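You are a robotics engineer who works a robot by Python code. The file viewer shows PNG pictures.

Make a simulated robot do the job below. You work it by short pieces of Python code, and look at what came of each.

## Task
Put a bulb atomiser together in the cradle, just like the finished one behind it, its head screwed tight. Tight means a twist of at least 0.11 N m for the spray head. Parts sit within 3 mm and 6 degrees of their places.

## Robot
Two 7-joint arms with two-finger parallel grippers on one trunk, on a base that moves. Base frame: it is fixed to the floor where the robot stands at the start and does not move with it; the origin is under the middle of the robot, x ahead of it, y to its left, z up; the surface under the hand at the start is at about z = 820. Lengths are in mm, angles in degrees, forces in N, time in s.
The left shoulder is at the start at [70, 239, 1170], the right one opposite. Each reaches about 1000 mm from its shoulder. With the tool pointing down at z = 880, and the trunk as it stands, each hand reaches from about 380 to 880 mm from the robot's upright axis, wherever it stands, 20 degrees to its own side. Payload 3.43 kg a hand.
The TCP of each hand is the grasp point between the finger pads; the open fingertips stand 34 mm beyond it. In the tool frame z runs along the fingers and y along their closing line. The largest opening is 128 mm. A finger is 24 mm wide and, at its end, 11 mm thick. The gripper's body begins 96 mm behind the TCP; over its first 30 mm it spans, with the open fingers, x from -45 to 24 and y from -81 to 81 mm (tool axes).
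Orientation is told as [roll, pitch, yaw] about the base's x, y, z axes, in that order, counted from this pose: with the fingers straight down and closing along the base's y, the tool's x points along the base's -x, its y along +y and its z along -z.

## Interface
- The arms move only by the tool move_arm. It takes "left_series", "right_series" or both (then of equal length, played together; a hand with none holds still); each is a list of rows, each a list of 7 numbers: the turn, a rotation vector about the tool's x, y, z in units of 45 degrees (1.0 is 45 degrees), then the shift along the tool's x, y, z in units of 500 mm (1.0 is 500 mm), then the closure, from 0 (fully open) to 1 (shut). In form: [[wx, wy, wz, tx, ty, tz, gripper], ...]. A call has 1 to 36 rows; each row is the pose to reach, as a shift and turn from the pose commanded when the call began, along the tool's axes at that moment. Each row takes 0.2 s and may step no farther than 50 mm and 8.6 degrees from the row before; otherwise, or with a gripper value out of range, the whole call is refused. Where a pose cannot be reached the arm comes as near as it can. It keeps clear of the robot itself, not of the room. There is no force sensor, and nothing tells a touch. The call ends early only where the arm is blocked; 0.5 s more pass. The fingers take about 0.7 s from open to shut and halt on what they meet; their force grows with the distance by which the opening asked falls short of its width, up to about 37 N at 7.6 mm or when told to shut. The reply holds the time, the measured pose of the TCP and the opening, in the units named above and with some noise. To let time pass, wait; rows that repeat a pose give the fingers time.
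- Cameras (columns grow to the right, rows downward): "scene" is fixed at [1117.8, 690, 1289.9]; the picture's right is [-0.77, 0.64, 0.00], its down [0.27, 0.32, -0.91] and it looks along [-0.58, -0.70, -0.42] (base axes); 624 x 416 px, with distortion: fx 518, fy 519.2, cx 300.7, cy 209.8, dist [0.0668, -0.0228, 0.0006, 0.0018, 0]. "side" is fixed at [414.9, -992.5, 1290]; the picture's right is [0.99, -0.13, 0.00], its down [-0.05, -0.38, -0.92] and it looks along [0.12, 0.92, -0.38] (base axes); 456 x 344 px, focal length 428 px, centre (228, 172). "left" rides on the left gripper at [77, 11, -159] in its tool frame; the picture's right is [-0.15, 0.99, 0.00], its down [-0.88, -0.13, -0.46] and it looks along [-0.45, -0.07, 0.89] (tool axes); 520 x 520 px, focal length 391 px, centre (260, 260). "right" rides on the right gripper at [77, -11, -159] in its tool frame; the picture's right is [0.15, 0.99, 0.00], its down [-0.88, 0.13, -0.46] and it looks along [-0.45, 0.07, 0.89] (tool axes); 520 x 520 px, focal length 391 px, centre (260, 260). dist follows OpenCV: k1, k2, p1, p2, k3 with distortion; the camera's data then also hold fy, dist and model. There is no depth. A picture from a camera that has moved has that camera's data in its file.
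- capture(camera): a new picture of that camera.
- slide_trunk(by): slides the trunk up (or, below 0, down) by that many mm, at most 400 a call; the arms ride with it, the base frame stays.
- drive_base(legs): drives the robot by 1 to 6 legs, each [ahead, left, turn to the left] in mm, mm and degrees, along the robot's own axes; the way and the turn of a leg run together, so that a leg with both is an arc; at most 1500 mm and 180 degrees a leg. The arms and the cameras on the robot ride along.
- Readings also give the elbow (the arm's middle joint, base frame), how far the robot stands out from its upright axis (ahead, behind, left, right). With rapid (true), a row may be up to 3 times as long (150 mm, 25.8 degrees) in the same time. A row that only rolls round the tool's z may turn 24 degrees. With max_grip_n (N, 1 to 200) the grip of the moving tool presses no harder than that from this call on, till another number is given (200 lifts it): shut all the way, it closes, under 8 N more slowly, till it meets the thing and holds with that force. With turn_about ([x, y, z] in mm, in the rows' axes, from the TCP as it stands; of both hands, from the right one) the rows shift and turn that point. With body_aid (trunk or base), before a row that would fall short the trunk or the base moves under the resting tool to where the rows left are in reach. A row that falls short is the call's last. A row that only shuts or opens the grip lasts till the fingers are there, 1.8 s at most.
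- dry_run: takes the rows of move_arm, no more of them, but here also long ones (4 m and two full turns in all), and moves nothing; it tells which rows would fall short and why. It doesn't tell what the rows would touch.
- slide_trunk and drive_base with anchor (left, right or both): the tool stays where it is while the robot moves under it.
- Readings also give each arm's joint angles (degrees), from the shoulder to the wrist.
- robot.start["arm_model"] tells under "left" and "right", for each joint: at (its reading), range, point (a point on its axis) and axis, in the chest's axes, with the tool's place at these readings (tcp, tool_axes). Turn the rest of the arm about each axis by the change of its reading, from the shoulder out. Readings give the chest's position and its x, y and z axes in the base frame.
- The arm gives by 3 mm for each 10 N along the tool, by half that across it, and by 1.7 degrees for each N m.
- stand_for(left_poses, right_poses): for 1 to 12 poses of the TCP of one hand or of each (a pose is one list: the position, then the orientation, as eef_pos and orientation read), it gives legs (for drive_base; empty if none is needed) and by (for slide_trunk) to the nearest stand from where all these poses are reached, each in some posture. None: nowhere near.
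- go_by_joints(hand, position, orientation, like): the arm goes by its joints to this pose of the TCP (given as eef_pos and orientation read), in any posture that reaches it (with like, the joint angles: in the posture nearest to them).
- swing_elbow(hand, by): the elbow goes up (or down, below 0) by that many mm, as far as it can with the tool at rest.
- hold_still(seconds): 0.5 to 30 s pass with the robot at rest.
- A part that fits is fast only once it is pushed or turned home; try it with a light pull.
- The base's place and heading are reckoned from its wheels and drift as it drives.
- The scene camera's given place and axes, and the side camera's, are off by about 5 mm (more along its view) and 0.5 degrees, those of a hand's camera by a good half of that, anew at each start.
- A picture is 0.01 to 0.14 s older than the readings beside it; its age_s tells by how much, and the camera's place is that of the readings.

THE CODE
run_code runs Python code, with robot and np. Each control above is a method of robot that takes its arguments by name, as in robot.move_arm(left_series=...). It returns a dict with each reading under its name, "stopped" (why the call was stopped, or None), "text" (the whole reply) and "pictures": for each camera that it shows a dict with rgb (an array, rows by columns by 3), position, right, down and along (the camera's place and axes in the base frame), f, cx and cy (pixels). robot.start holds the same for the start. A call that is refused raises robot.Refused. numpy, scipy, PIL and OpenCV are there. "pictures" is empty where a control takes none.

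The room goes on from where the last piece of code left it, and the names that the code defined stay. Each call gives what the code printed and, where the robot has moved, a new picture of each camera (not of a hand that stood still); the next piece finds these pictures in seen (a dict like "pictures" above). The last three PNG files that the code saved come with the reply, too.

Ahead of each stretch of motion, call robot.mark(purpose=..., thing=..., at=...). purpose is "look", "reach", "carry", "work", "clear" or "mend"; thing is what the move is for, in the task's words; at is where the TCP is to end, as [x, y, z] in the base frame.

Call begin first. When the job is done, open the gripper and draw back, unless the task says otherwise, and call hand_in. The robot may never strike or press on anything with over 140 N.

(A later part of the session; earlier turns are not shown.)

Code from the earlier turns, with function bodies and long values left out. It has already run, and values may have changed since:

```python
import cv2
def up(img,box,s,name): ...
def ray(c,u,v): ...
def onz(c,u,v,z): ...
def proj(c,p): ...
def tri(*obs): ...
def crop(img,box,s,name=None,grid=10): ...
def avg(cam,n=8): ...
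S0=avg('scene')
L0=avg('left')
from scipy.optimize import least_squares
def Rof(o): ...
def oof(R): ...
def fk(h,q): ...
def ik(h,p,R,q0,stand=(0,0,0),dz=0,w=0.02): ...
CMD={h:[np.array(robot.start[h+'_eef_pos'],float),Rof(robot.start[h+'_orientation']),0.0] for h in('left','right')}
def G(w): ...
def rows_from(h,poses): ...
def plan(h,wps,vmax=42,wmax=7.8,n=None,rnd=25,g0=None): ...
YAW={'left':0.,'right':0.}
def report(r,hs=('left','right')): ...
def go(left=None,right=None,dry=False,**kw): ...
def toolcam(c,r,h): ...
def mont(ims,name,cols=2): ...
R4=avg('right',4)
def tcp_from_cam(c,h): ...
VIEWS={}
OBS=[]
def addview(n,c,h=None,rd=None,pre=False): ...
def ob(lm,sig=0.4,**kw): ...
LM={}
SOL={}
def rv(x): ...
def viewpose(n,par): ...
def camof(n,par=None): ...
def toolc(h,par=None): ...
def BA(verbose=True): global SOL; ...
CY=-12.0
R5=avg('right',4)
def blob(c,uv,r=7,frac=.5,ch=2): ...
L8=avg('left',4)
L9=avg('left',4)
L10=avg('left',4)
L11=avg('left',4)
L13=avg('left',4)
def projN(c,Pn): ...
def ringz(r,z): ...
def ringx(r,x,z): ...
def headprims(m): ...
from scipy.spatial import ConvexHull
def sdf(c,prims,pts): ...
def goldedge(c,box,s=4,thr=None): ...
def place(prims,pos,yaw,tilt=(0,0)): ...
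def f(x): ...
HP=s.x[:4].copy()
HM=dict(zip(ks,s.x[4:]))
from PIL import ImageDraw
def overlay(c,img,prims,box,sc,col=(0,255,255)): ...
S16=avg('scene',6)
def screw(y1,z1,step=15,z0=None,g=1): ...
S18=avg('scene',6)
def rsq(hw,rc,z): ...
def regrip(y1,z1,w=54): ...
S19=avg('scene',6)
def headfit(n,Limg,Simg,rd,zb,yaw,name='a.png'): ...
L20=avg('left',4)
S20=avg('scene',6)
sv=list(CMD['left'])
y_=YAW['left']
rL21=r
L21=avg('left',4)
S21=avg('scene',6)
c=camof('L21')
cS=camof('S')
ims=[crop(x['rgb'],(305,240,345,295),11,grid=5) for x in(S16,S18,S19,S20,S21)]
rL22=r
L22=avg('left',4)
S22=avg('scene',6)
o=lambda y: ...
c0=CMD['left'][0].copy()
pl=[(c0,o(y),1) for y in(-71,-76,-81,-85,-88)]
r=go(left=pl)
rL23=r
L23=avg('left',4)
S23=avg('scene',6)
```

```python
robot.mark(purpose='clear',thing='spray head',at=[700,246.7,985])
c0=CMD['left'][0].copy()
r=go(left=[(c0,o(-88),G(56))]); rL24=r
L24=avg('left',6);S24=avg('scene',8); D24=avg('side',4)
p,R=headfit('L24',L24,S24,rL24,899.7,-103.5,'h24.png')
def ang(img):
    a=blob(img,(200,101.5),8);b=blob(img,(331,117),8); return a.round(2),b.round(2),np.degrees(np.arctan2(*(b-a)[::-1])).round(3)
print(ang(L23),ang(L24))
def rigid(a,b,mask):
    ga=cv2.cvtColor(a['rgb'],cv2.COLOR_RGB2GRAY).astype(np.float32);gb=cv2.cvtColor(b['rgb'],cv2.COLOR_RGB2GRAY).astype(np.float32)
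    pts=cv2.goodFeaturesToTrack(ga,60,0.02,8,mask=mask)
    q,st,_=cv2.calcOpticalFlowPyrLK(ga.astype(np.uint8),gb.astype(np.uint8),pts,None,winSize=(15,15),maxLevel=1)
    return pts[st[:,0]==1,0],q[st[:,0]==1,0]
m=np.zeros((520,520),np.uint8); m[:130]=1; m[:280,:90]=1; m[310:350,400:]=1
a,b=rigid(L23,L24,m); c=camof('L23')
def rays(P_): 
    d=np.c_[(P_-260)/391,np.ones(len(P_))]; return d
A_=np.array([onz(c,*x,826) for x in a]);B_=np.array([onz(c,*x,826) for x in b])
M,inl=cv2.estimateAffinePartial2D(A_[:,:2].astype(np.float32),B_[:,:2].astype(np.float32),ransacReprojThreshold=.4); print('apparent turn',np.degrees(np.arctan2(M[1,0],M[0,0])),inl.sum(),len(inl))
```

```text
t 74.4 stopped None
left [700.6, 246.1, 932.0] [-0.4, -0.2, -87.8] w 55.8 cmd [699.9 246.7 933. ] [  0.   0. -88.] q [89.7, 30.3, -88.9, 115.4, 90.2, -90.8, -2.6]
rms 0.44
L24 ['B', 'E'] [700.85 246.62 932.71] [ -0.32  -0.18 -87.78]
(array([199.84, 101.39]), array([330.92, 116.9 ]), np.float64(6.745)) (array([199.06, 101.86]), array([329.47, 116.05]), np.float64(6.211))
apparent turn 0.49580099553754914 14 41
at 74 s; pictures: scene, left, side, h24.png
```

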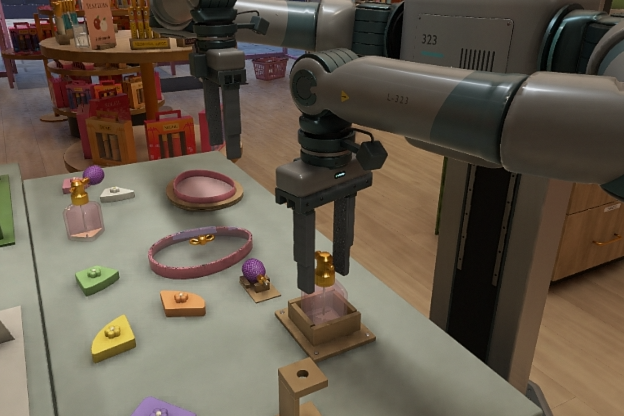

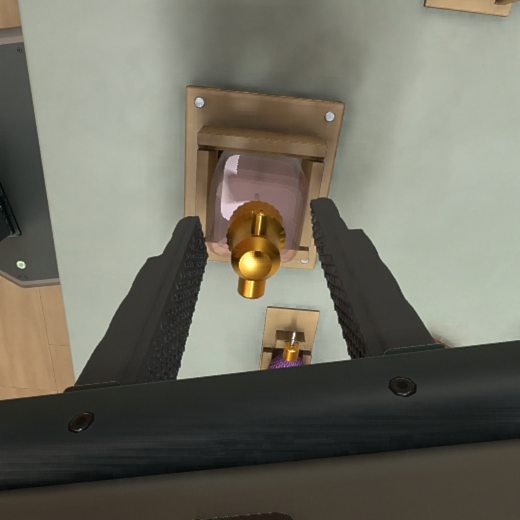

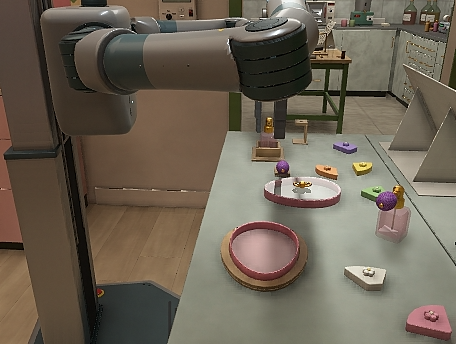

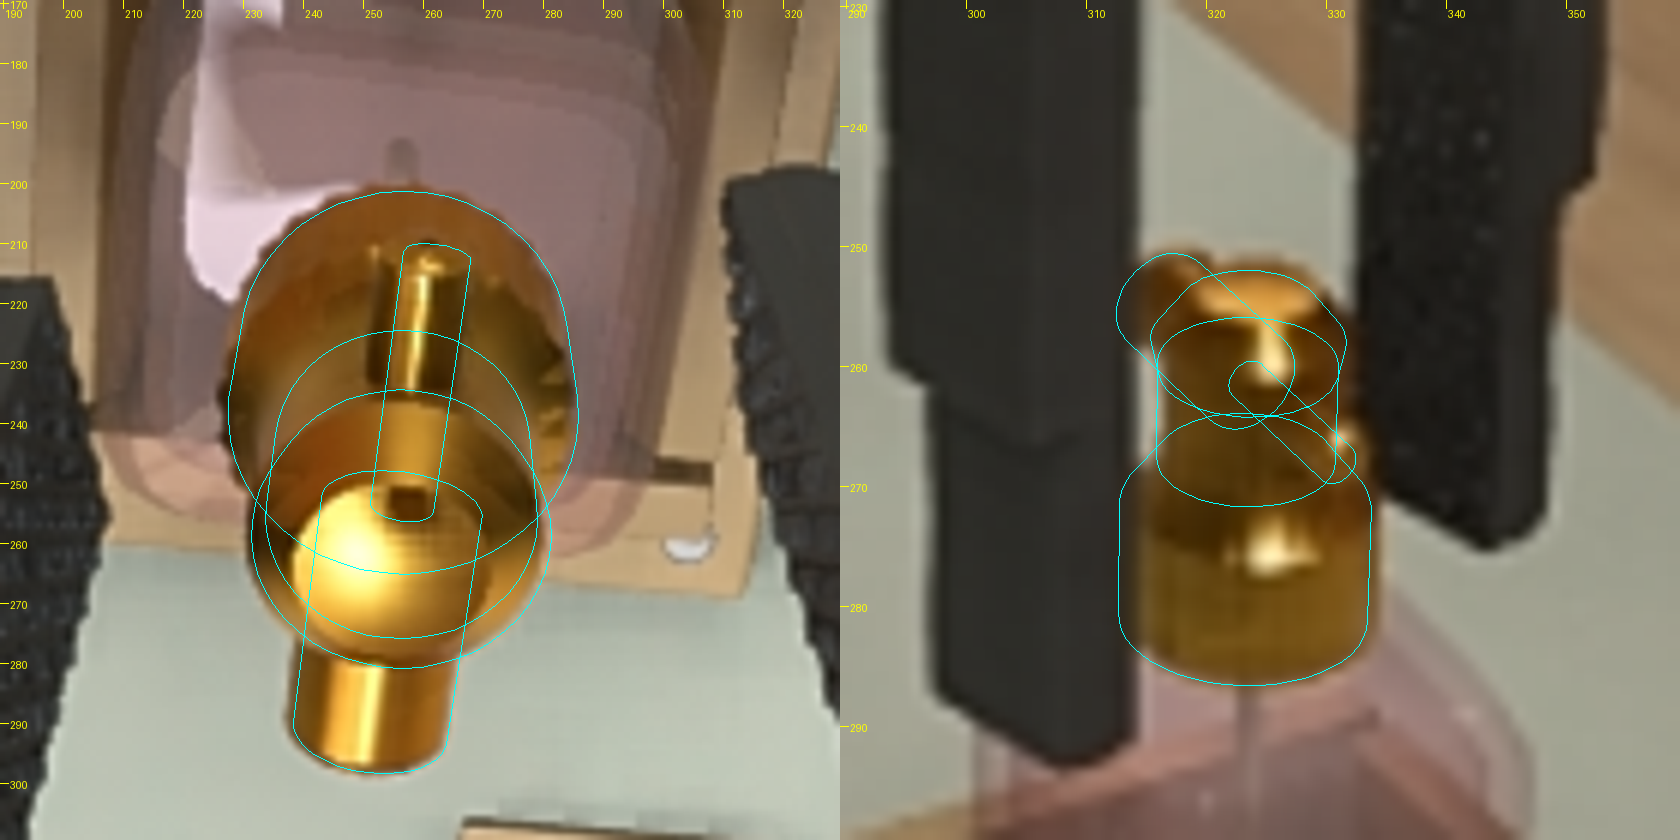

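```python
ob('C',.6,L24=(304,260.5)) if np.linalg.norm(proj(camof('L24'),LM['C'])-[304,260.5])<3 else None
print([ (k,proj(camof('L24'),LM[k]).round(1)) for k in 'ABCE'])
cs_={n:camof(n) for n in('L11','L10','R4','L0','S','R5','R6','L24')}
print('rail corner',tri((cs_['L11'],73,43.3),(cs_['L10'],114.5,47),(cs_['R4'],179.3,165.3)))
print('ferrule front',tri((cs_['L11'],76,87),(cs_['L10'],117.6,80.2),(cs_['R4'],199.3,189.7)))
print('spig',LM['spig'],'tail',LM['tail'])
def purpedge(c,box,s=4):
    a=cv2.resize(c['rgb'][box[1]:box[3],box[0]:box[2]].astype(np.float32),None,fx=s,fy=s,interpolation=cv2.INTER_CUBIC)
    sat=((a[...,0]+a[...,2])/2-a[...,1])/(a.sum(2)/3+10)
    m=(sat>0.17).astype(np.uint8); m=cv2.morphologyEx(m,cv2.MORPH_CLOSE,np.ones((9,9),np.uint8))
    cs,_=cv2.findContours(m,cv2.RETR_EXTERNAL,cv2.CHAIN_APPROX_NONE); k=max(cs,key=cv2.contourArea)[::4,0].astype(float)
    k=k[(k>3).all(1)&(k[:,0]<m.shape[1]-4)&(k[:,1]<m.shape[0]-4)]
    return (k+.5)/s-.5+[box[0],box[1]]
BM=dict(a=24.,b=18.,e=0.)
def bulbprims(m):
    t=np.linspace(0.05,np.pi-.05,25)
    body=np.concatenate([ringx(m['b']*np.sin(k)*(1+m['e']*np.cos(k)),m['a']*np.cos(k),0) for k in t])
    return [body]
BV=[('L10',L10,(45,3,116,78)),('R4',R4,(118,152,190,212)),('L0',L0,(115,302,158,339)),('S',S0,(238,254,270,286)),('R5',R5,(0,182,66,246))]
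BE=[(n,purpedge(c,b)) for n,c,b in BV]
def f(x):
    pr=place(bulbprims(dict(a=x[3],b=x[4],e=x[5])),x[:3],78.2)
    return np.concatenate([sdf(cs_[n],pr,e) for n,e in BE])
s=least_squares(f,[706,85,845.7,24,18,0],loss='soft_l1',f_scale=.4); print(s.x.round(2),np.sqrt(np.mean(s.fun**2)))
BP=s.x[:3].copy(); BM=dict(a=s.x[3],b=s.x[4],e=s.x[5]); print('tip from centre',LM['spig']-BP,np.linalg.norm(LM['spig']-BP))
mont([overlay(cs_[n],c['rgb'],place(bulbprims(BM),BP,78.2),b,int(500/max(b[2]-b[0],b[3]-b[1]))) for n,c,b in BV],'b24.png',3)
```

```text
[('A', array([194.5, 249.6])), ('B', array([199. , 101.9])), ('C', array([304.4, 259.5])), ('E', array([329.4, 116. ]))]
rail corner (array([696.4, 105. , 834.4]), [0.4, 0.6, 0.4])
ferrule front (array([714. , 120.6, 846.1]), [0.0, 0.3, 0.3])
spig [716.59141877 134.36778049 846.42033784] tail [701.19218126  60.31891538 845.83253081]
[ 7.0670e+02  8.6090e+01  8.4465e+02  2.3570e+01  1.7850e+01 -3.0000e-02] 1.0500236681318003
tip from centre [ 9.89201895 48.2790358   1.77287731] 49.31389693121245
at 74 s; pictures: b24.png
```

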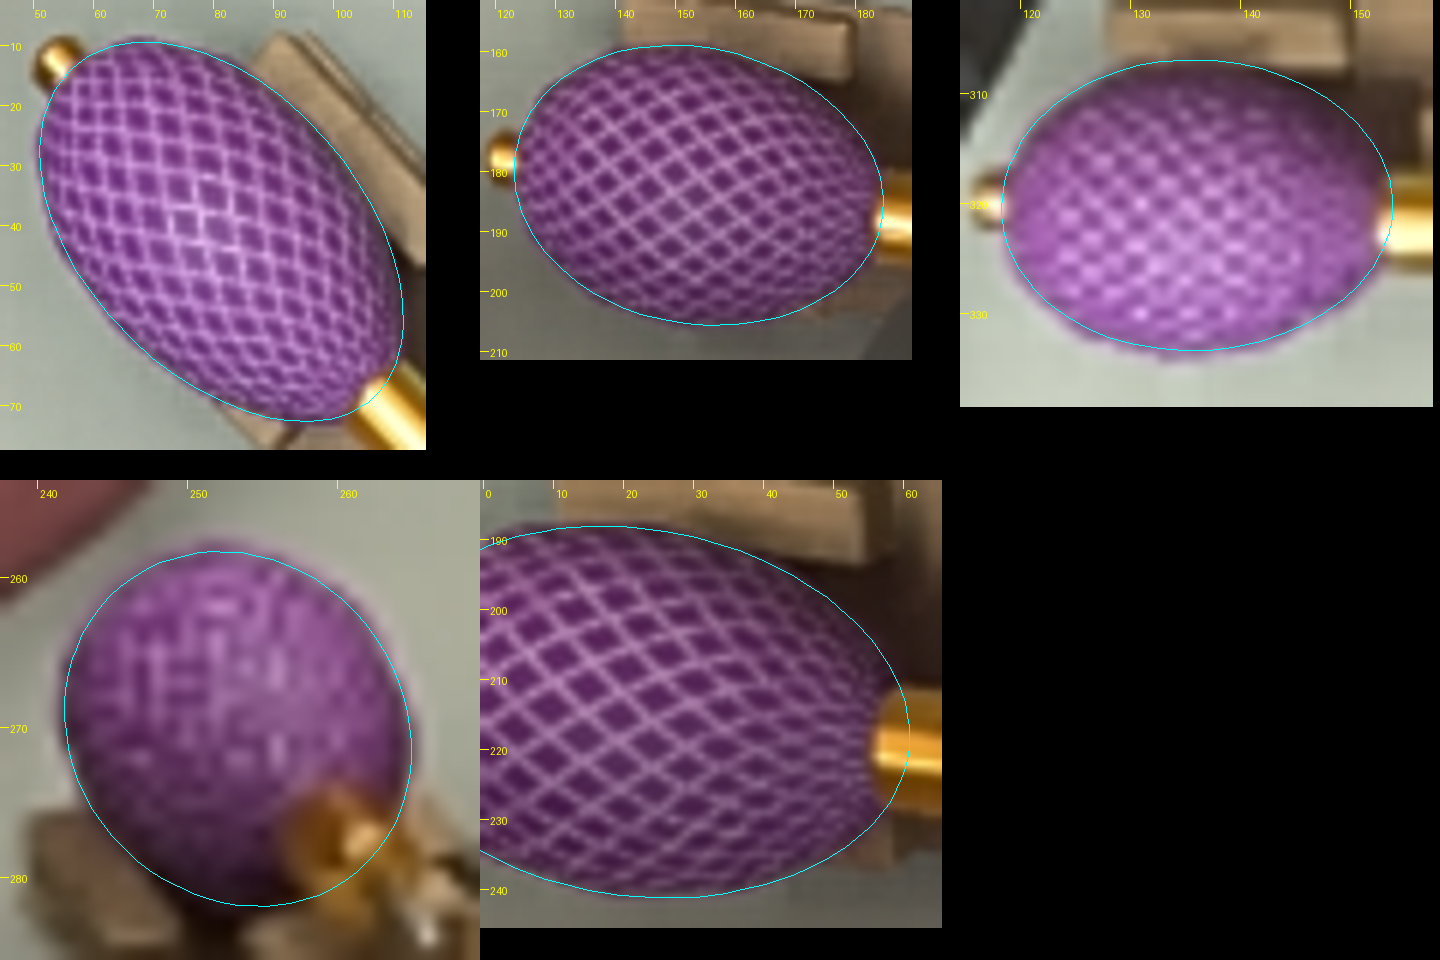

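```python
p,R=viewpose('L24',SOL); CMD['left'][0]=p.copy(); CMD['left'][1]=R.copy()
robot.mark(purpose='reach',thing='bulb',at=[706.6,86,869.5])
pl=plan('left',[([p[0],p[1],992],[0,0,-91],G(56)),([705,130,985],[0,0,-100],G(58)),([706.6,86,910],[0,0,-101.8],G(60))],rnd=20,vmax=38)
print([x[0].round(0).tolist() for x in pl])
pr_=plan('right',[([625,-165,1035],[0,0,CY],G(78))],vmax=25)
go(left=pl,right=pr_,dry=True)
r=go(left=pl,right=pr_); rL25=r
L25=avg('left',6);S25=avg('scene',8);D25=avg('side',6);R25=avg('right',3)
crop(L25['rgb'],(170,60,350,270),5,'b25.png')
mont([crop(S25['rgb'],(295,240,355,300),14,grid=5),crop(D25['rgb'],(250,110,290,150),20,grid=5)],'h25.png')
```

```text
[[701.0, 247.0, 949.0], [701.0, 246.0, 980.0], [702.0, 222.0, 991.0], [703.0, 187.0, 988.0], [704.0, 152.0, 986.0], [705.0, 123.0, 973.0], [706.0, 105.0, 943.0], [706.0, 92.0, 921.0], [707.0, 86.0, 910.0]]
9 rows: every row is in reach
t 77.4 stopped None
left [705.9, 83.7, 908.9] [0.3, 0.1, -101.8] w 60.4 cmd [706.6  86.  910. ] [   0.     0.  -101.8] q [88.7, 8.4, -91.6, 100.1, 87.8, -88.4, -10.0]
right [623.6, -166.7, 1033.4] [0.2, 0.6, -12.2] w 77.9 cmd [ 625. -165. 1035.] [  0.   0. -12.] q [96.3, 63.8, -78.4, 129.5, -76.4, 101.3, -100.4]
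at 77 s; pictures: scene, right, left, side, b25.png, h25.png
```

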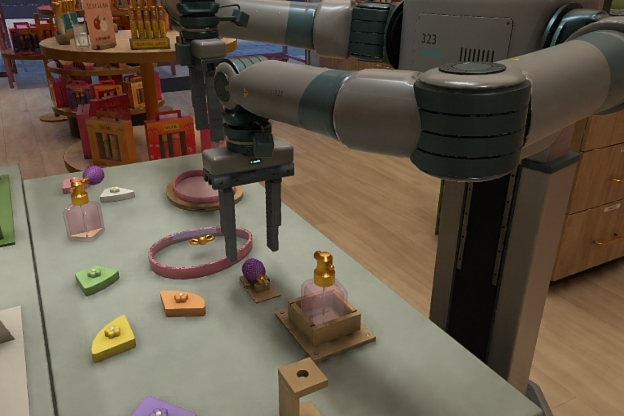

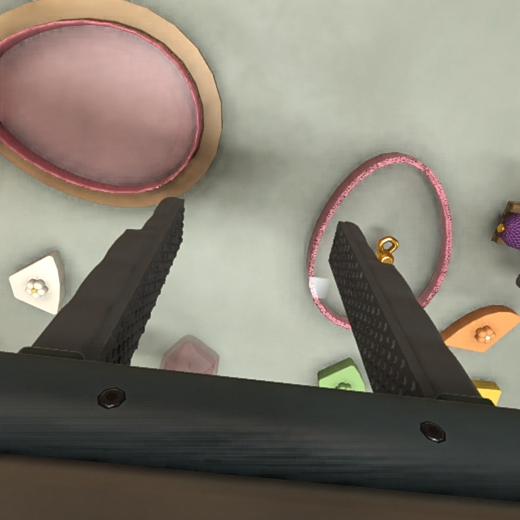

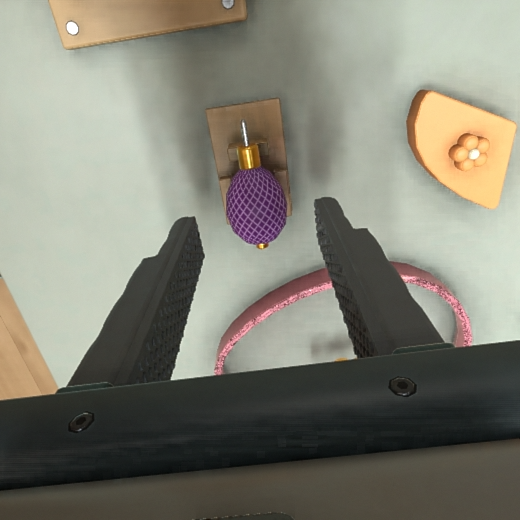

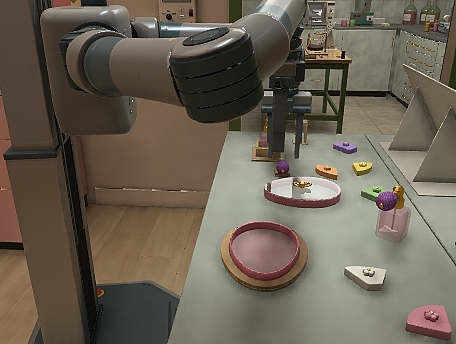

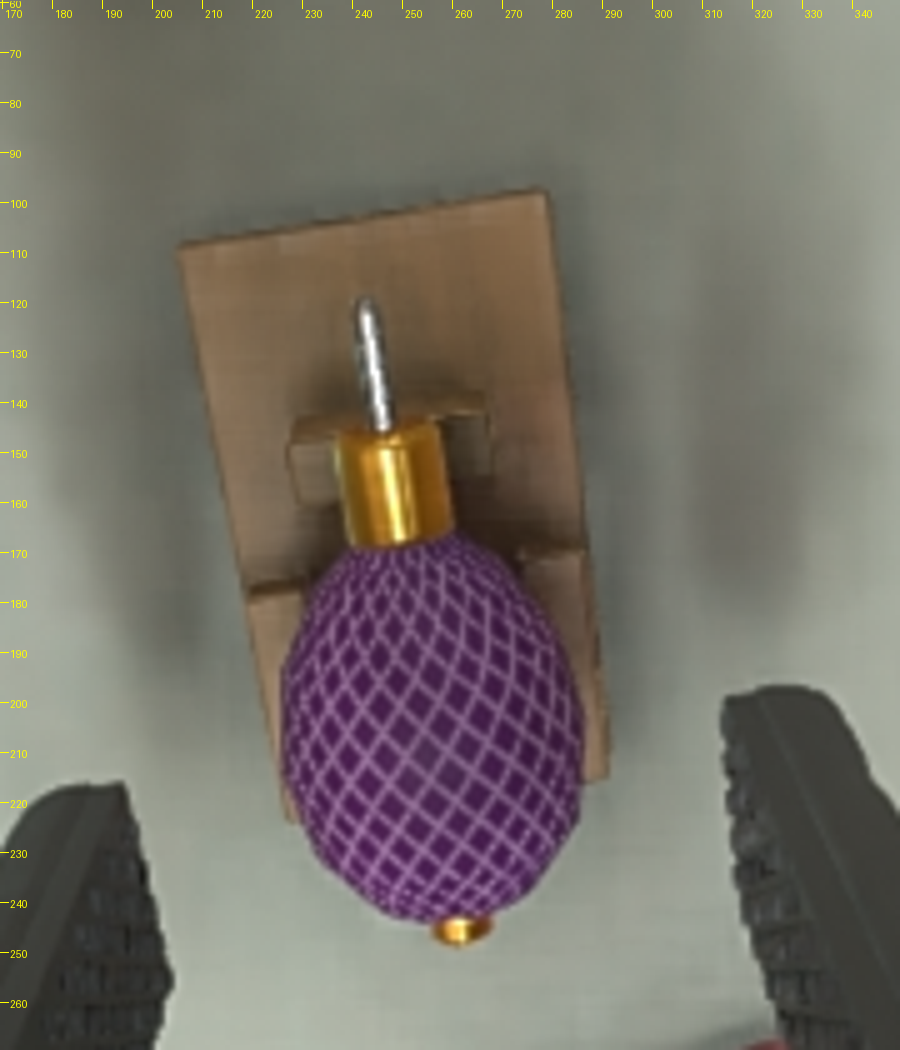

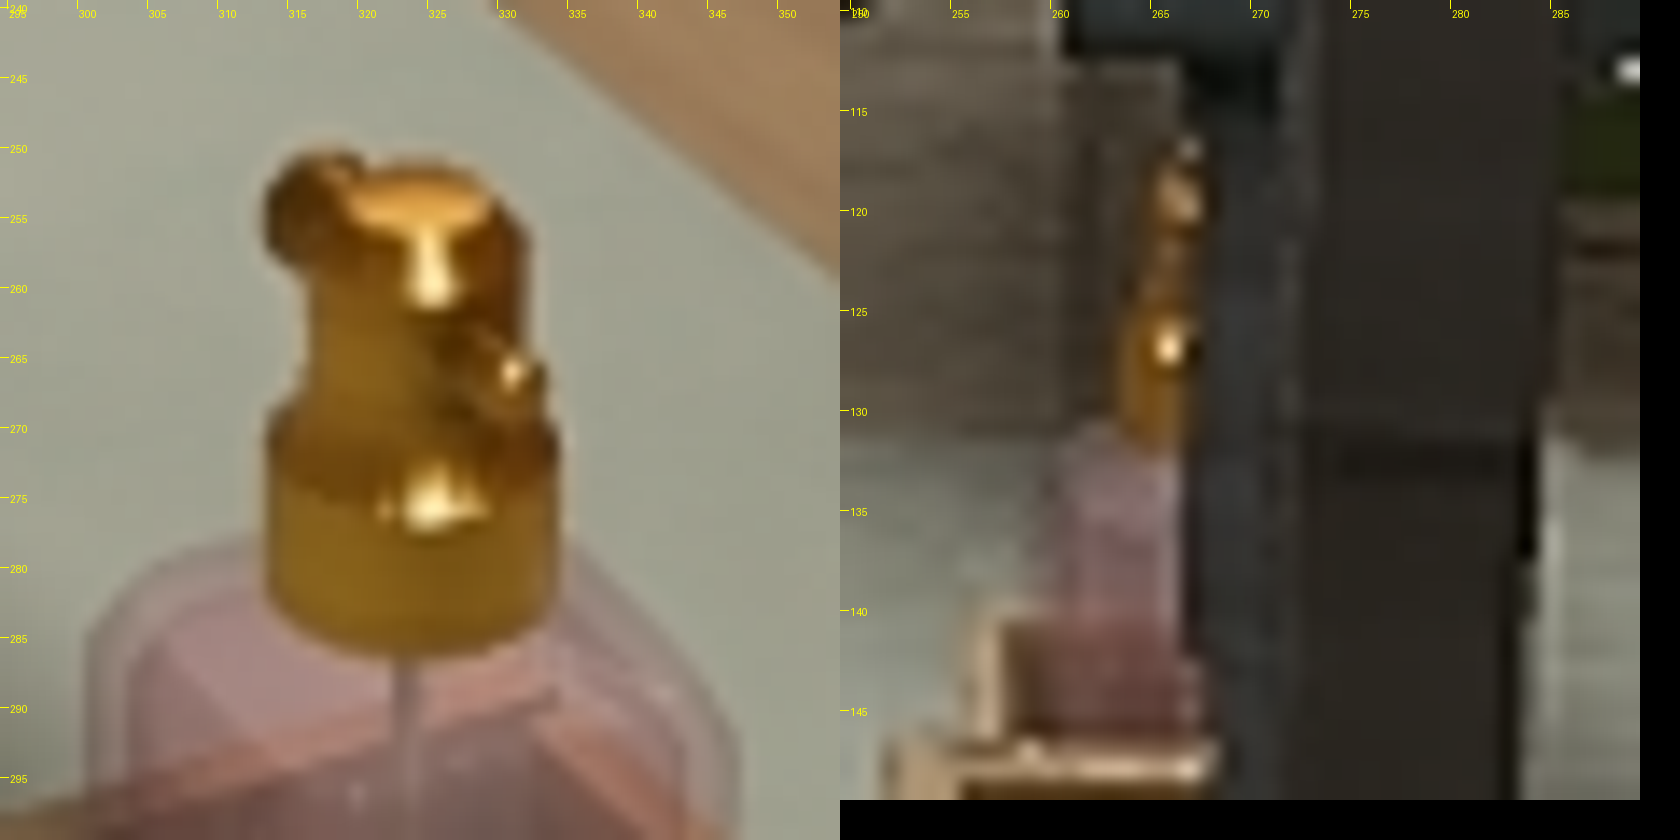

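```python
addview('L25',L25,'left',rL25)
ob('A',.4,L25=blob(L25,(72,28),10)); ob('BP1',.5,L25=(205.2,109)); ob('BP2',.5,L25=(279,97.7)); ob('spig',.5,L25=(242.3,119))
ob('fer',.5,L25=(246.3,145.2),L11=(76,87),L10=(117.6,80.2),R4=(199.3,189.7))
BA(False)
for k in('spig','fer','tail'): print(k,LM[k].round(2))
p,R=viewpose('L25',SOL); print(p.round(2),oof(R).round(2))
cs_={n:camof(n) for n in VIEWS}
BE=[(n,purpedge(c,b)) for n,c,b in BV+[('L25',L25,(220,160,293,250))]]
def f(x):
    pr=place(bulbprims(dict(a=x[3],b=x[4],e=x[5])),x[:3],78.2)
    return np.concatenate([sdf(cs_[n],pr,e) for n,e in BE])
s=least_squares(f,[706,85,845.7,24,18,0],loss='soft_l1',f_scale=.4); print(s.x.round(2)); BP=s.x[:3].copy()
d=LM['spig']-BP; print('bulb yaw',np.degrees(np.arctan2(d[1],d[0])))
HM['rn']=3.2
def fithead(obs,x0,tilt=False):
    def f(x):
        pr=place(headprims(HM),x[:3],x[3],x[4:6] if tilt else (0,0))
        return np.r_[np.concatenate([sdf(c,pr,e)*w for c,e,w in obs]),x[4:6]*.5]
    s=least_squares(f,np.r_[x0,0,0],loss='soft_l1',f_scale=.4); return s.x
eS=goldedge(S25,(306,245,341,292),thr=.3); eL=goldedge(L24,(218,192,295,305),thr=.45)
HF=fithead([(cs_['S'],eS,1.5),(cs_['L24'],eL,1)],[700,246.7,899.8,-103]); print('head',HF.round(2))
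pr=place(headprims(HM),HF[:3],HF[3])
a=overlay(cs_['L24'],L24['rgb'],pr,(210,185,305,310),7); b=overlay(cs_['S'],S25['rgb'],pr,(300,240,350,295),16)
for im,e,bx,sc in((a,eL,(210,185),7),(b,eS,(300,240),16)):
    d=ImageDraw.Draw(im)
    for q in e: x,y=(q-bx+.5)*sc; d.ellipse([x-1,y-1,x+1,y+1],fill=(255,0,0))
mont([a,b],'h25b.png')
SOCK=HF[:3]+rv([0,0,HF[3]])@[HM['ls'],0,HM['za']]; print('socket',SOCK)
```

```text
rms 0.45
spig [716.95 134.29 845.85]
fer [714.14 120.67 846.08]
tail [701.36  60.27 845.8 ]
[706.75  84.18 908.57] [   0.33    0.19 -101.83]
[ 7.0686e+02  8.5930e+01  8.4456e+02  2.3590e+01  1.7870e+01 -3.0000e-02]
bulb yaw 78.21469144508117
head [ 699.87  246.57  898.49 -101.65    0.      0.  ]
socket [695.81182276 226.86524135 929.87135488]
at 77 s; pictures: h25b.png
```

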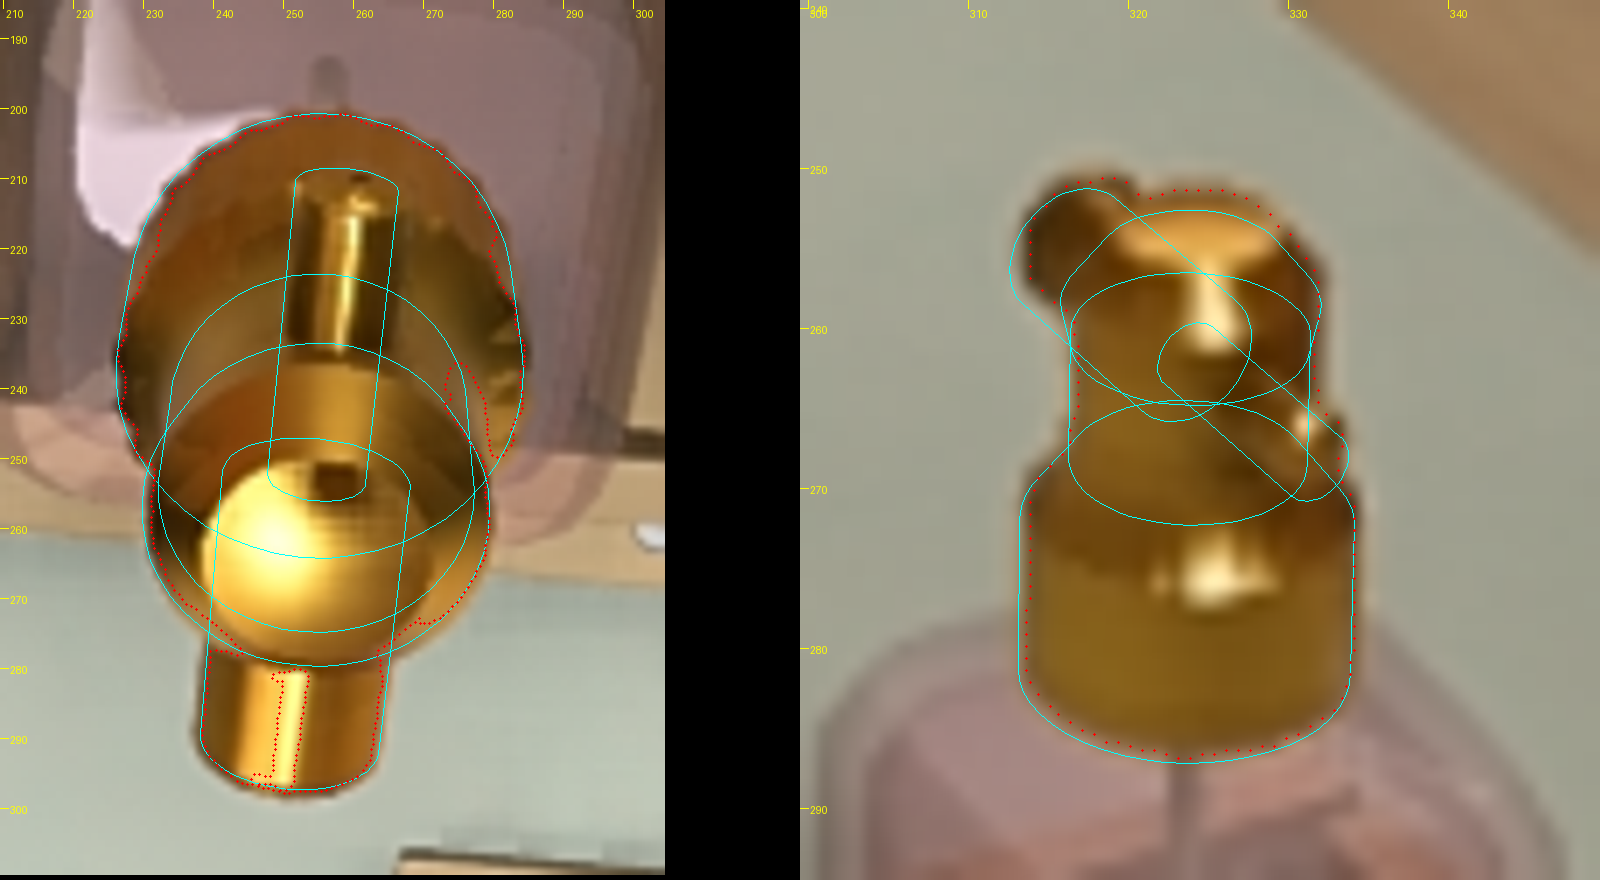

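```python
CMD['left'][0]=p.copy(); CMD['left'][1]=R.copy()
pl=plan('left',[([706.9,85.8,869.5],[0,0,-101.8],G(50))],vmax=14)
pl+=[(pl[-1][0],pl[-1][1],1.0)]
r=go(left=pl,max_grip_n=20); rL26=r
L26=avg('left',6);S26=avg('scene',8)
print(tcp_from_cam(L26,'left'))
mont([crop(L26['rgb'],(170,80,350,300),4),crop(S26['rgb'],(225,245,290,310),13,grid=5)],'b26.png')
```

```text
t 79.7 stopped None
left [705.7, 86.7, 872.0] [0.0, 0.0, -101.7] w 35.5 cmd [706.9  85.8 869.5] [   0.     0.  -101.8] q [85.6, 8.6, -93.5, 99.5, 84.8, -86.6, -10.5]
(array([706.6,  87. , 871.9]), array([-7.0000e-02,  1.5000e-01, -1.0179e+02]))
at 80 s; pictures: scene, left, side, b26.png
```

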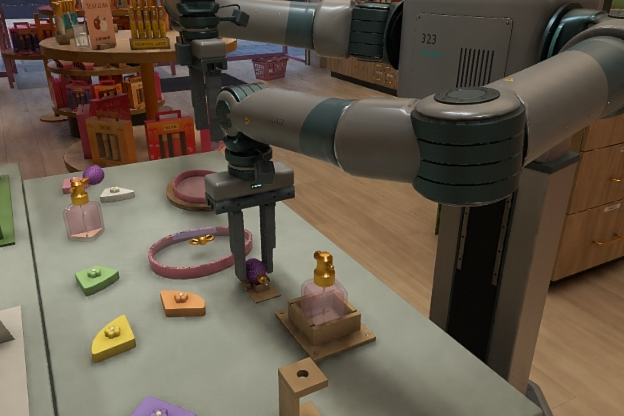

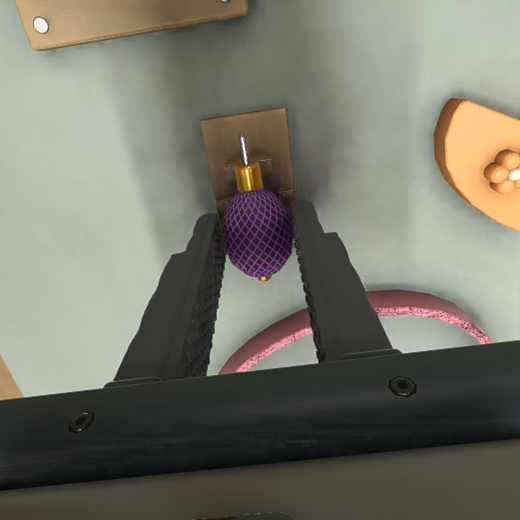

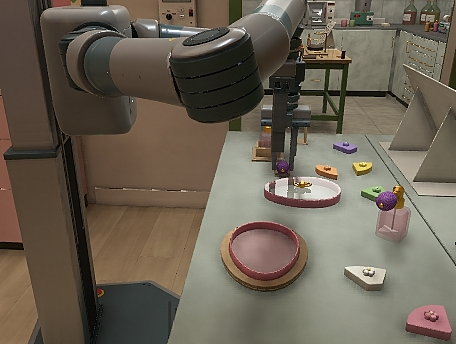

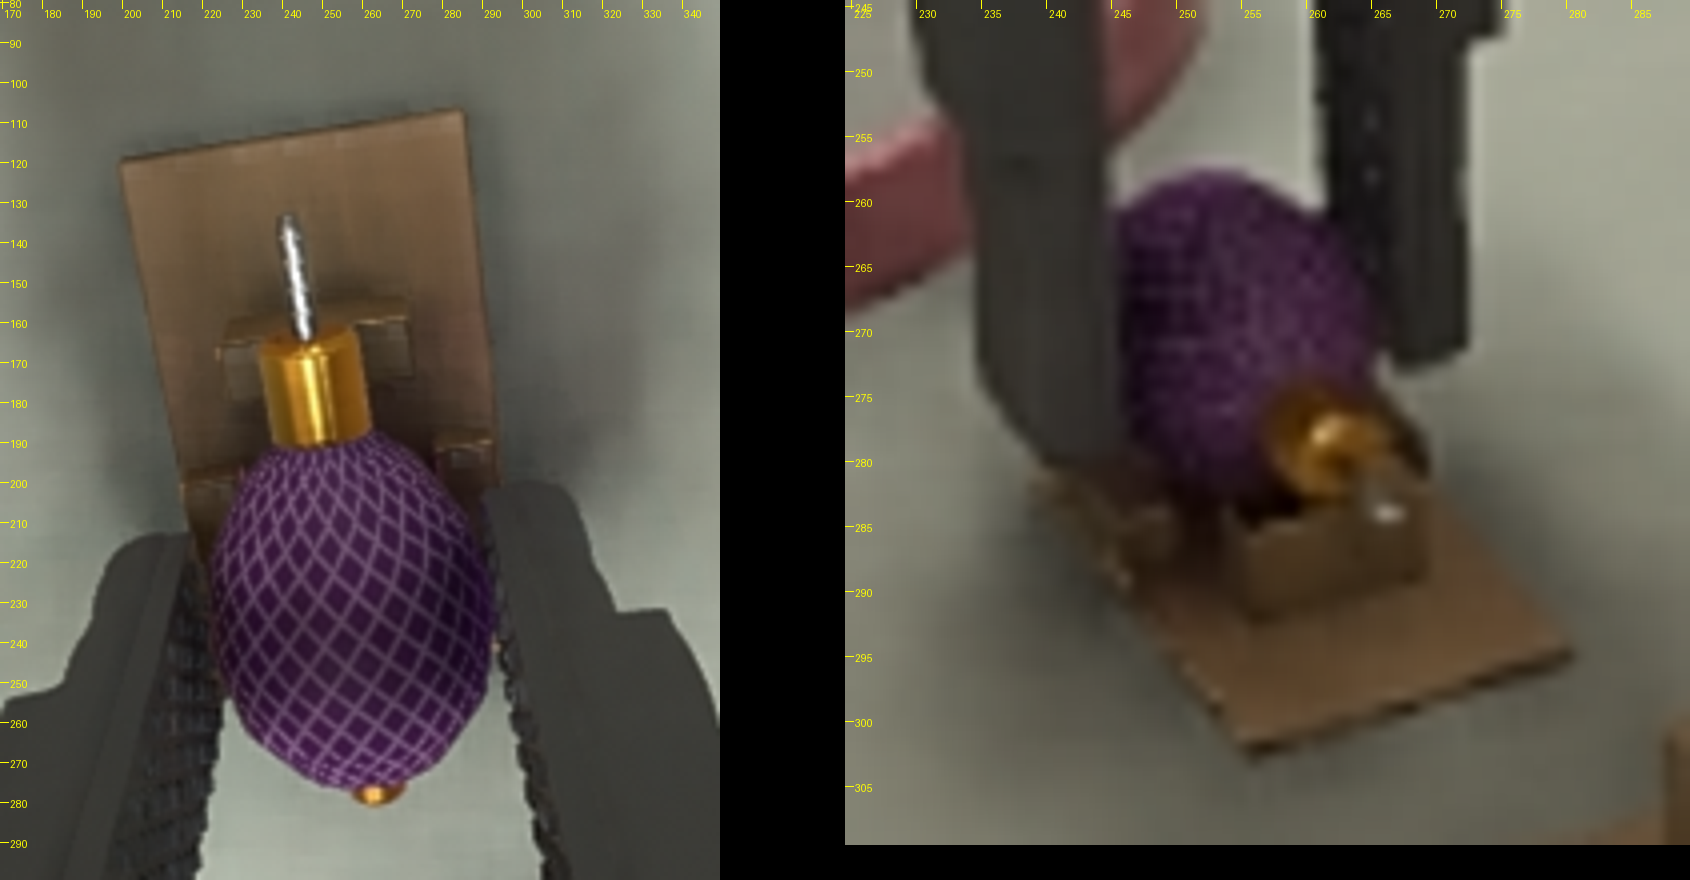

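```python
addview('L26',L26,'left',rL26)
ob('A',.4,L26=blob(L26,(41,24.5),11)); ob('BP1',.5,L26=(199.5,119.3)); ob('BP2',.5,L26=(285.8,107.3))
ob('spig26',.5,L26=(241.2,132.8),S=(266.3,283.8))
ob('noz2',.5,L24=(260.7,210),S=(331.4,267.1)); ob('htop2',.5,L24=(254.4,263.5),S=(324.2,253.9))
BA(False); p,R=viewpose('L26',SOL); print(p.round(2),oof(R).round(2))
for k in('spig26','spig','noz2','htop2','noz','htop'): print(k,LM[k].round(2))
print('tip in tool',R.T@(LM['spig26']-p),R.T@(LM['spig']-p))
SY=-101.7; ax=-rv([0,0,SY])@[1,0,0]   # direction of the push
SOCK=np.array([695.8,226.9,931.2])
tg=SOCK-ax*(49.3+20)+[0,0,26.3]; print(tg)
robot.mark(purpose='carry',thing='bulb to the socket of the head',at=(SOCK-ax*35.5+[0,0,26.3]).round(1).tolist())
pl=plan('left',[([706.9,85.8,900],[0,0,SY],1),(tg-ax*35,[0,0,SY],1),(tg,[0,0,SY],1)],rnd=15,vmax=28)
r=go(left=pl); rL27=r
L27=avg('left',6);S27=avg('scene',8);D27=avg('side',4)
print(tcp_from_cam(L27,'left'))
mont([crop(L27['rgb'],(150,0,350,300),3),crop(S27['rgb'],(270,215,345,290),12,grid=5)],'b27.png')
crop(L27['rgb'],(180,10,290,200),6,'b27b.png')
```

```text
rms 0.45
[706.41  86.35 871.59] [-2.0000e-02  5.0000e-02 -1.0175e+02]
spig26 [716.7  135.01 846.66]
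spig [716.96 134.36 845.93]
noz2 [705.01 267.89 933.11]
htop2 [700.14 247.65 942.66]
noz [835.49 245.72 853.65]
htop [855.5  239.27 864.14]
tip in tool [49.7129643   0.16902864 24.97558426] [49.13215225  0.55997226 25.70530085]
[681.74684043 159.03985922 957.5       ]
t 82.0 stopped None
left [680.4, 159.1, 957.7] [-0.1, 0.1, -101.7] w 35.5 cmd [681.7 159.  957.5] [   0.     0.  -101.7] q [91.7, 18.7, -87.4, 112.1, 92.6, -92.4, -8.2]
(array([683. , 161.8, 957.3]), array([  -0.11,    0.12, -101.78]))
at 82 s; pictures: scene, left, side, b27.png, b27b.png
```

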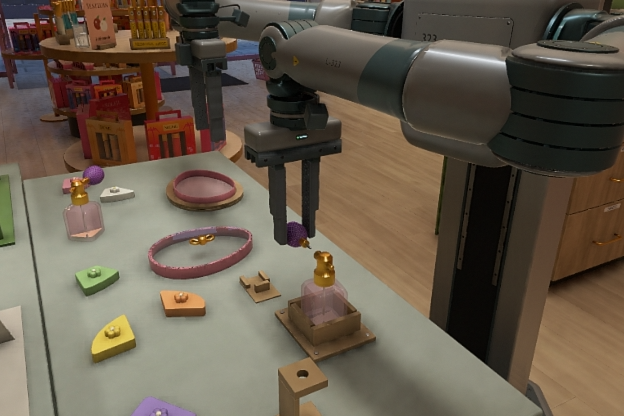

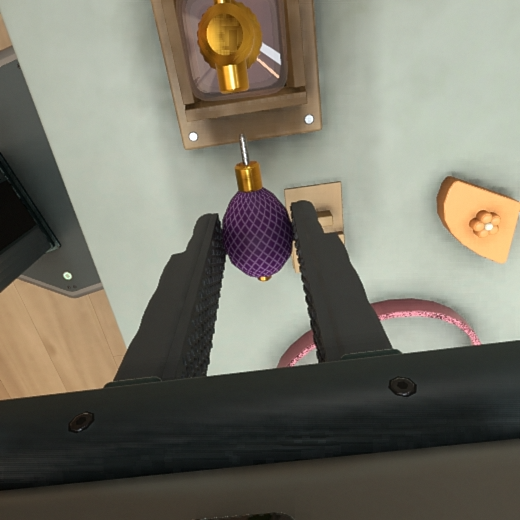

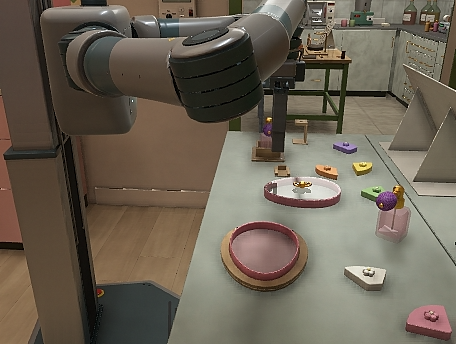

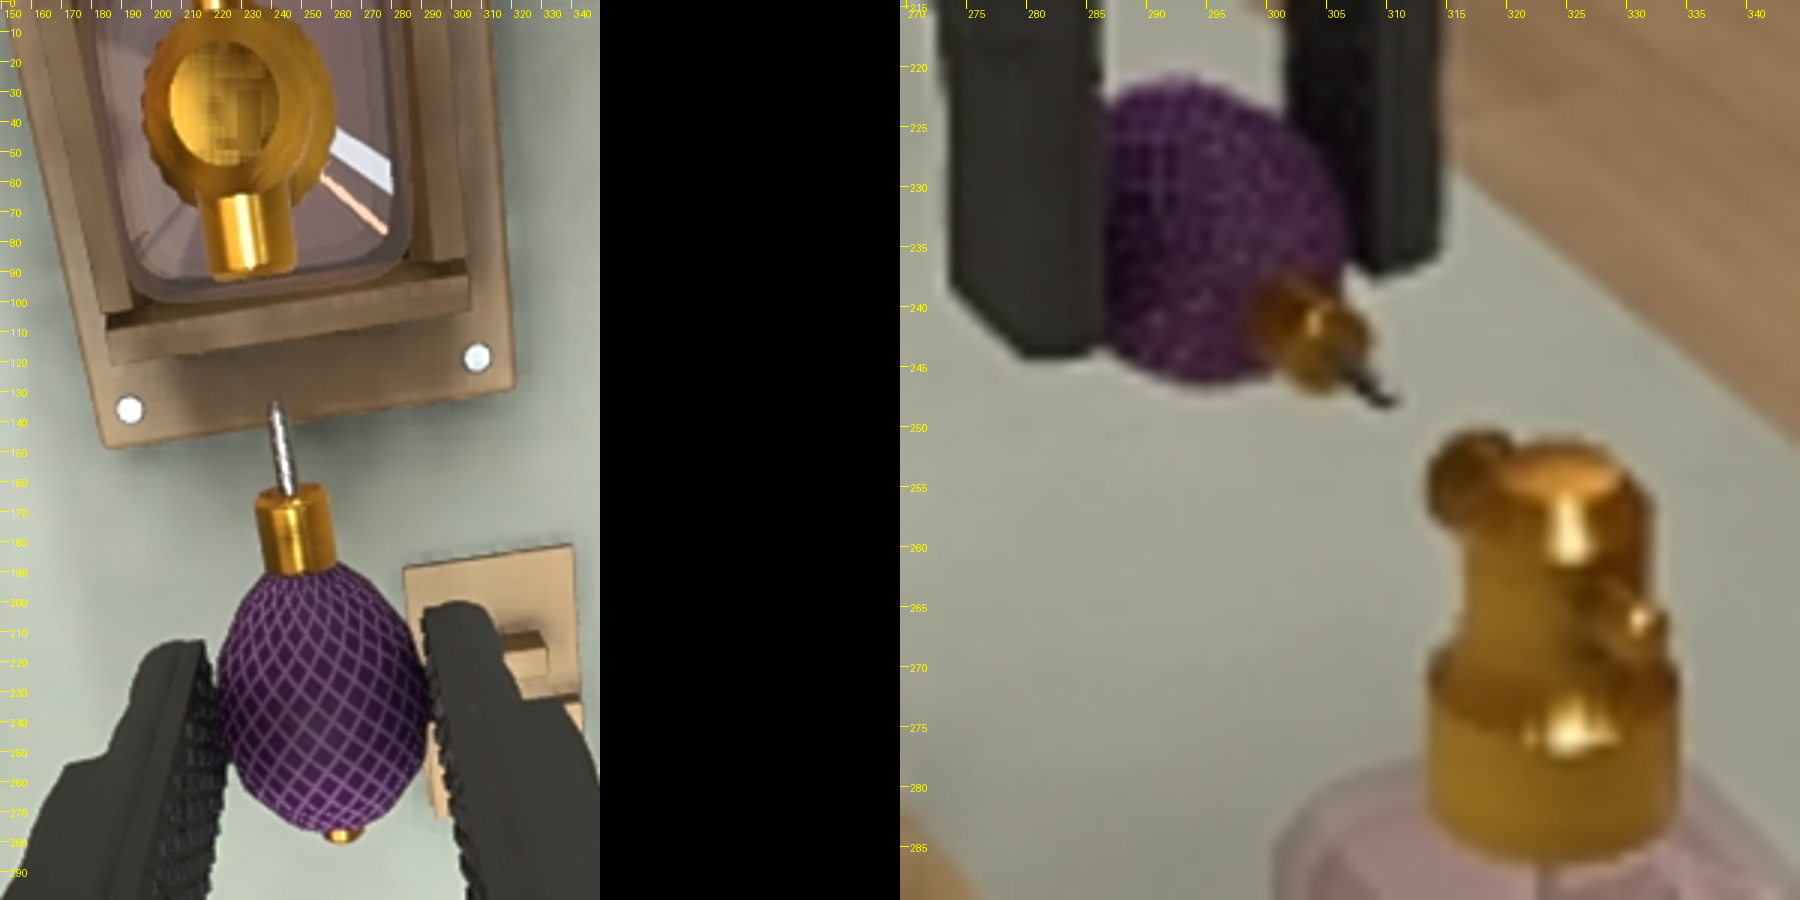

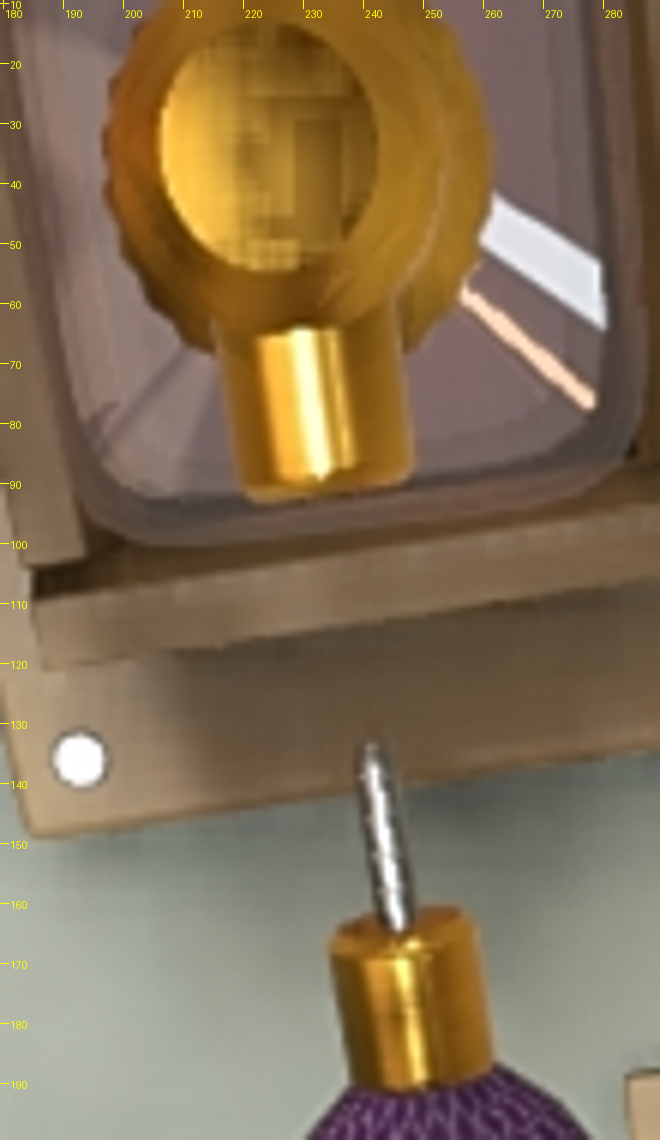

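```python
from scipy.ndimage import map_coordinates
addview('L27',L27,'left',rL27)
ob('A',.3,L27=blob(L27,(192.7,136),7)); ob('C',.3,L27=blob(L27,(308.5,118.7),7)); ob('htop2',.4,L27=(224.3,33.8))
ob('spig27',.4,L27=(241.2,133.2),S=(310.4,248.2))
BA(False); p,R=viewpose('L27',SOL); print(p.round(2),oof(R).round(2))
for k in('spig27','htop2','noz2'): print(k,LM[k].round(2))
print('tip in tool',R.T@(LM['spig27']-p))
def outline(c,prims,step=.7):
    pts=[];ns=[]
    for i,Pn in enumerate(prims):
        q=projN(c,Pn); q=q[ConvexHull(q).vertices]; q=np.r_[q,q[:1]]
        s=np.r_[0,np.cumsum(np.linalg.norm(np.diff(q,axis=0),axis=1))]; t=np.arange(0,s[-1],step)
        P_=np.stack([np.interp(t,s,q[:,k]) for k in(0,1)],1); T=np.roll(P_,-1,0)-np.roll(P_,1,0); T/=np.linalg.norm(T,axis=1)[:,None]
        N=np.stack([T[:,1],-T[:,0]],1); N*=np.sign(((P_-q.mean(0))*N).sum(1))[:,None]
        oth=[x for j,x in enumerate(prims) if j!=i]
        ok=sdf(c,oth,P_)>0.7 if oth else np.ones(len(P_),bool)
        pts.append(P_[ok]);ns.append(N[ok])
    return np.concatenate(pts),np.concatenate(ns)
def subedge(img,P_,N,w=2.5,minc=35,ch=2):
    t=np.linspace(-w,w,41); B=img[...,ch].astype(float); out=[]
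    for q,n in zip(P_,N):
        X=q+t[:,None]*n; v=map_coordinates(B,[X[:,1],X[:,0]],order=3,prefilter=True,mode='nearest') if False else map_coordinates(B,[X[:,1],X[:,0]],order=1,mode='nearest')
        lo=v[:12].min();hi=v[-6:].mean()
        if hi-lo<minc or v[:12].max()-lo>0.5*(hi-lo): continue
        k=np.where((v[:-1]<(lo+hi)/2)&(v[1:]>=(lo+hi)/2))[0]
        if len(k)!=1: continue
        k=k[0]; out.append(q+(t[k]+(t[1]-t[0])*((lo+hi)/2-v[k])/(v[k+1]-v[k]))*n)
    return np.array(out)
cs_={n:camof(n) for n in VIEWS}
# joint fit of the head's shape: on the table (A) and on the bottle (B)
setA=[('L8',L8),('L9',L9),('L11',L11),('L13',L13),('S',S0)]; setB=[('L24',L24),('L27',L27),('S',S27)]
HM['H']=42.3; ks=list(HM); x=np.r_[HP,699.9,246.7,899.8,-101.7,[HM[k] for k in ks]]
for it in range(3):
    m=dict(zip(ks,x[8:])); E=[]
    for j,st in enumerate((setA,setB)):
        pr=place(headprims(m),x[4*j:4*j+3],x[4*j+3])
        for n,im in st:
            P_,N=outline(cs_[n],pr); ok=(P_>3).all(1); E.append((j,n,subedge(im['rgb'],P_[ok],N[ok])))
    def f(x):
        m=dict(zip(ks,x[8:])); prs=[place(headprims(m),x[4*j:4*j+3],x[4*j+3]) for j in(0,1)]
        return np.r_[np.concatenate([sdf(cs_[n],prs[j],e)*(1.5 if n=='S' else 1) for j,n,e in E]),(x[8:]-np.array([HM[k] for k in ks]))*.7]
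    s=least_squares(f,x,loss='soft_l1',f_scale=.3); x=s.x
HM2=dict(zip(ks,x[8:])); HF=x[4:8].copy(); print(x[:8].round(2),{k:round(float(v),2) for k,v in HM2.items()},np.sqrt(np.mean(s.fun**2)),[len(e[2]) for e in E])
SOCK=HF[:3]+rv([0,0,HF[3]])@[HM2['ls'],0,HM2['za']]; print('socket',SOCK)
# ferrule and spigot
def ferprims(rf=6.,lf=12.): return [np.r_[ringx(rf,-13.8,0),ringx(rf,-13.8-lf,0)],np.r_[ringx(1.5,-14,0),ringx(1.5,-3,0),ringx(.7,0,0)]]
pr=place(headprims(HM2),HF[:3],HF[3])+place(ferprims(),LM['spig27'],78.2)
a=overlay(cs_['L27'],L27['rgb'],pr,(190,0,280,200),5); b=overlay(cs_['S'],S27['rgb'],pr,(292,232,342,292),16)
for im,e,bx,sc in((a,E[6][2],(190,0),5),(b,E[7][2],(292,232),16)):
    d=ImageDraw.Draw(im)
    for q in e: X,Y=(q-bx+.5)*sc; d.ellipse([X-1,Y-1,X+1,Y+1],fill=(255,0,0))
mont([a,b],'b27c.png')
ax=-rv([0,0,HF[3]])@[1,0,0]; lat=np.cross([0,0,1],ax); d=SOCK-LM['spig27']; print('gap',d@ax,'lat',d@lat,'dz',d[2])
```

```text
rms 0.45
[681.59 160.56 957.65] [-1.1000e-01  1.0000e-01 -1.0175e+02]
spig27 [691.65 209.04 932.08]
htop2 [699.89 247.04 941.81]
noz2 [704.89 267.74 932.94]
tip in tool [4.94726212e+01 2.29450114e-02 2.56543010e+01]
[ 855.76  239.13  821.23  -18.07  700.02  246.88  899.59 -103.08] {'rc': 14.4, 'hc': 15.97, 'hs': 20.86, 'rb': 10.13, 'rk': 10.83, 'zk': 38.13, 'rt': 7.37, 'H': 42.92, 'za': 32.4, 'rs': 6.15, 'ls': 20.1, 'rn': 3.4, 'ln': 20.43} 0.32400871386159286 [267, 312, 220, 266, 137, 355, 250, 133]
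socket [695.47633065 227.2991772  931.98601132]
gap 18.650447336004902 lat 0.40715067893773726 dz -0.0917766455461333
at 82 s; pictures: b27c.png
```

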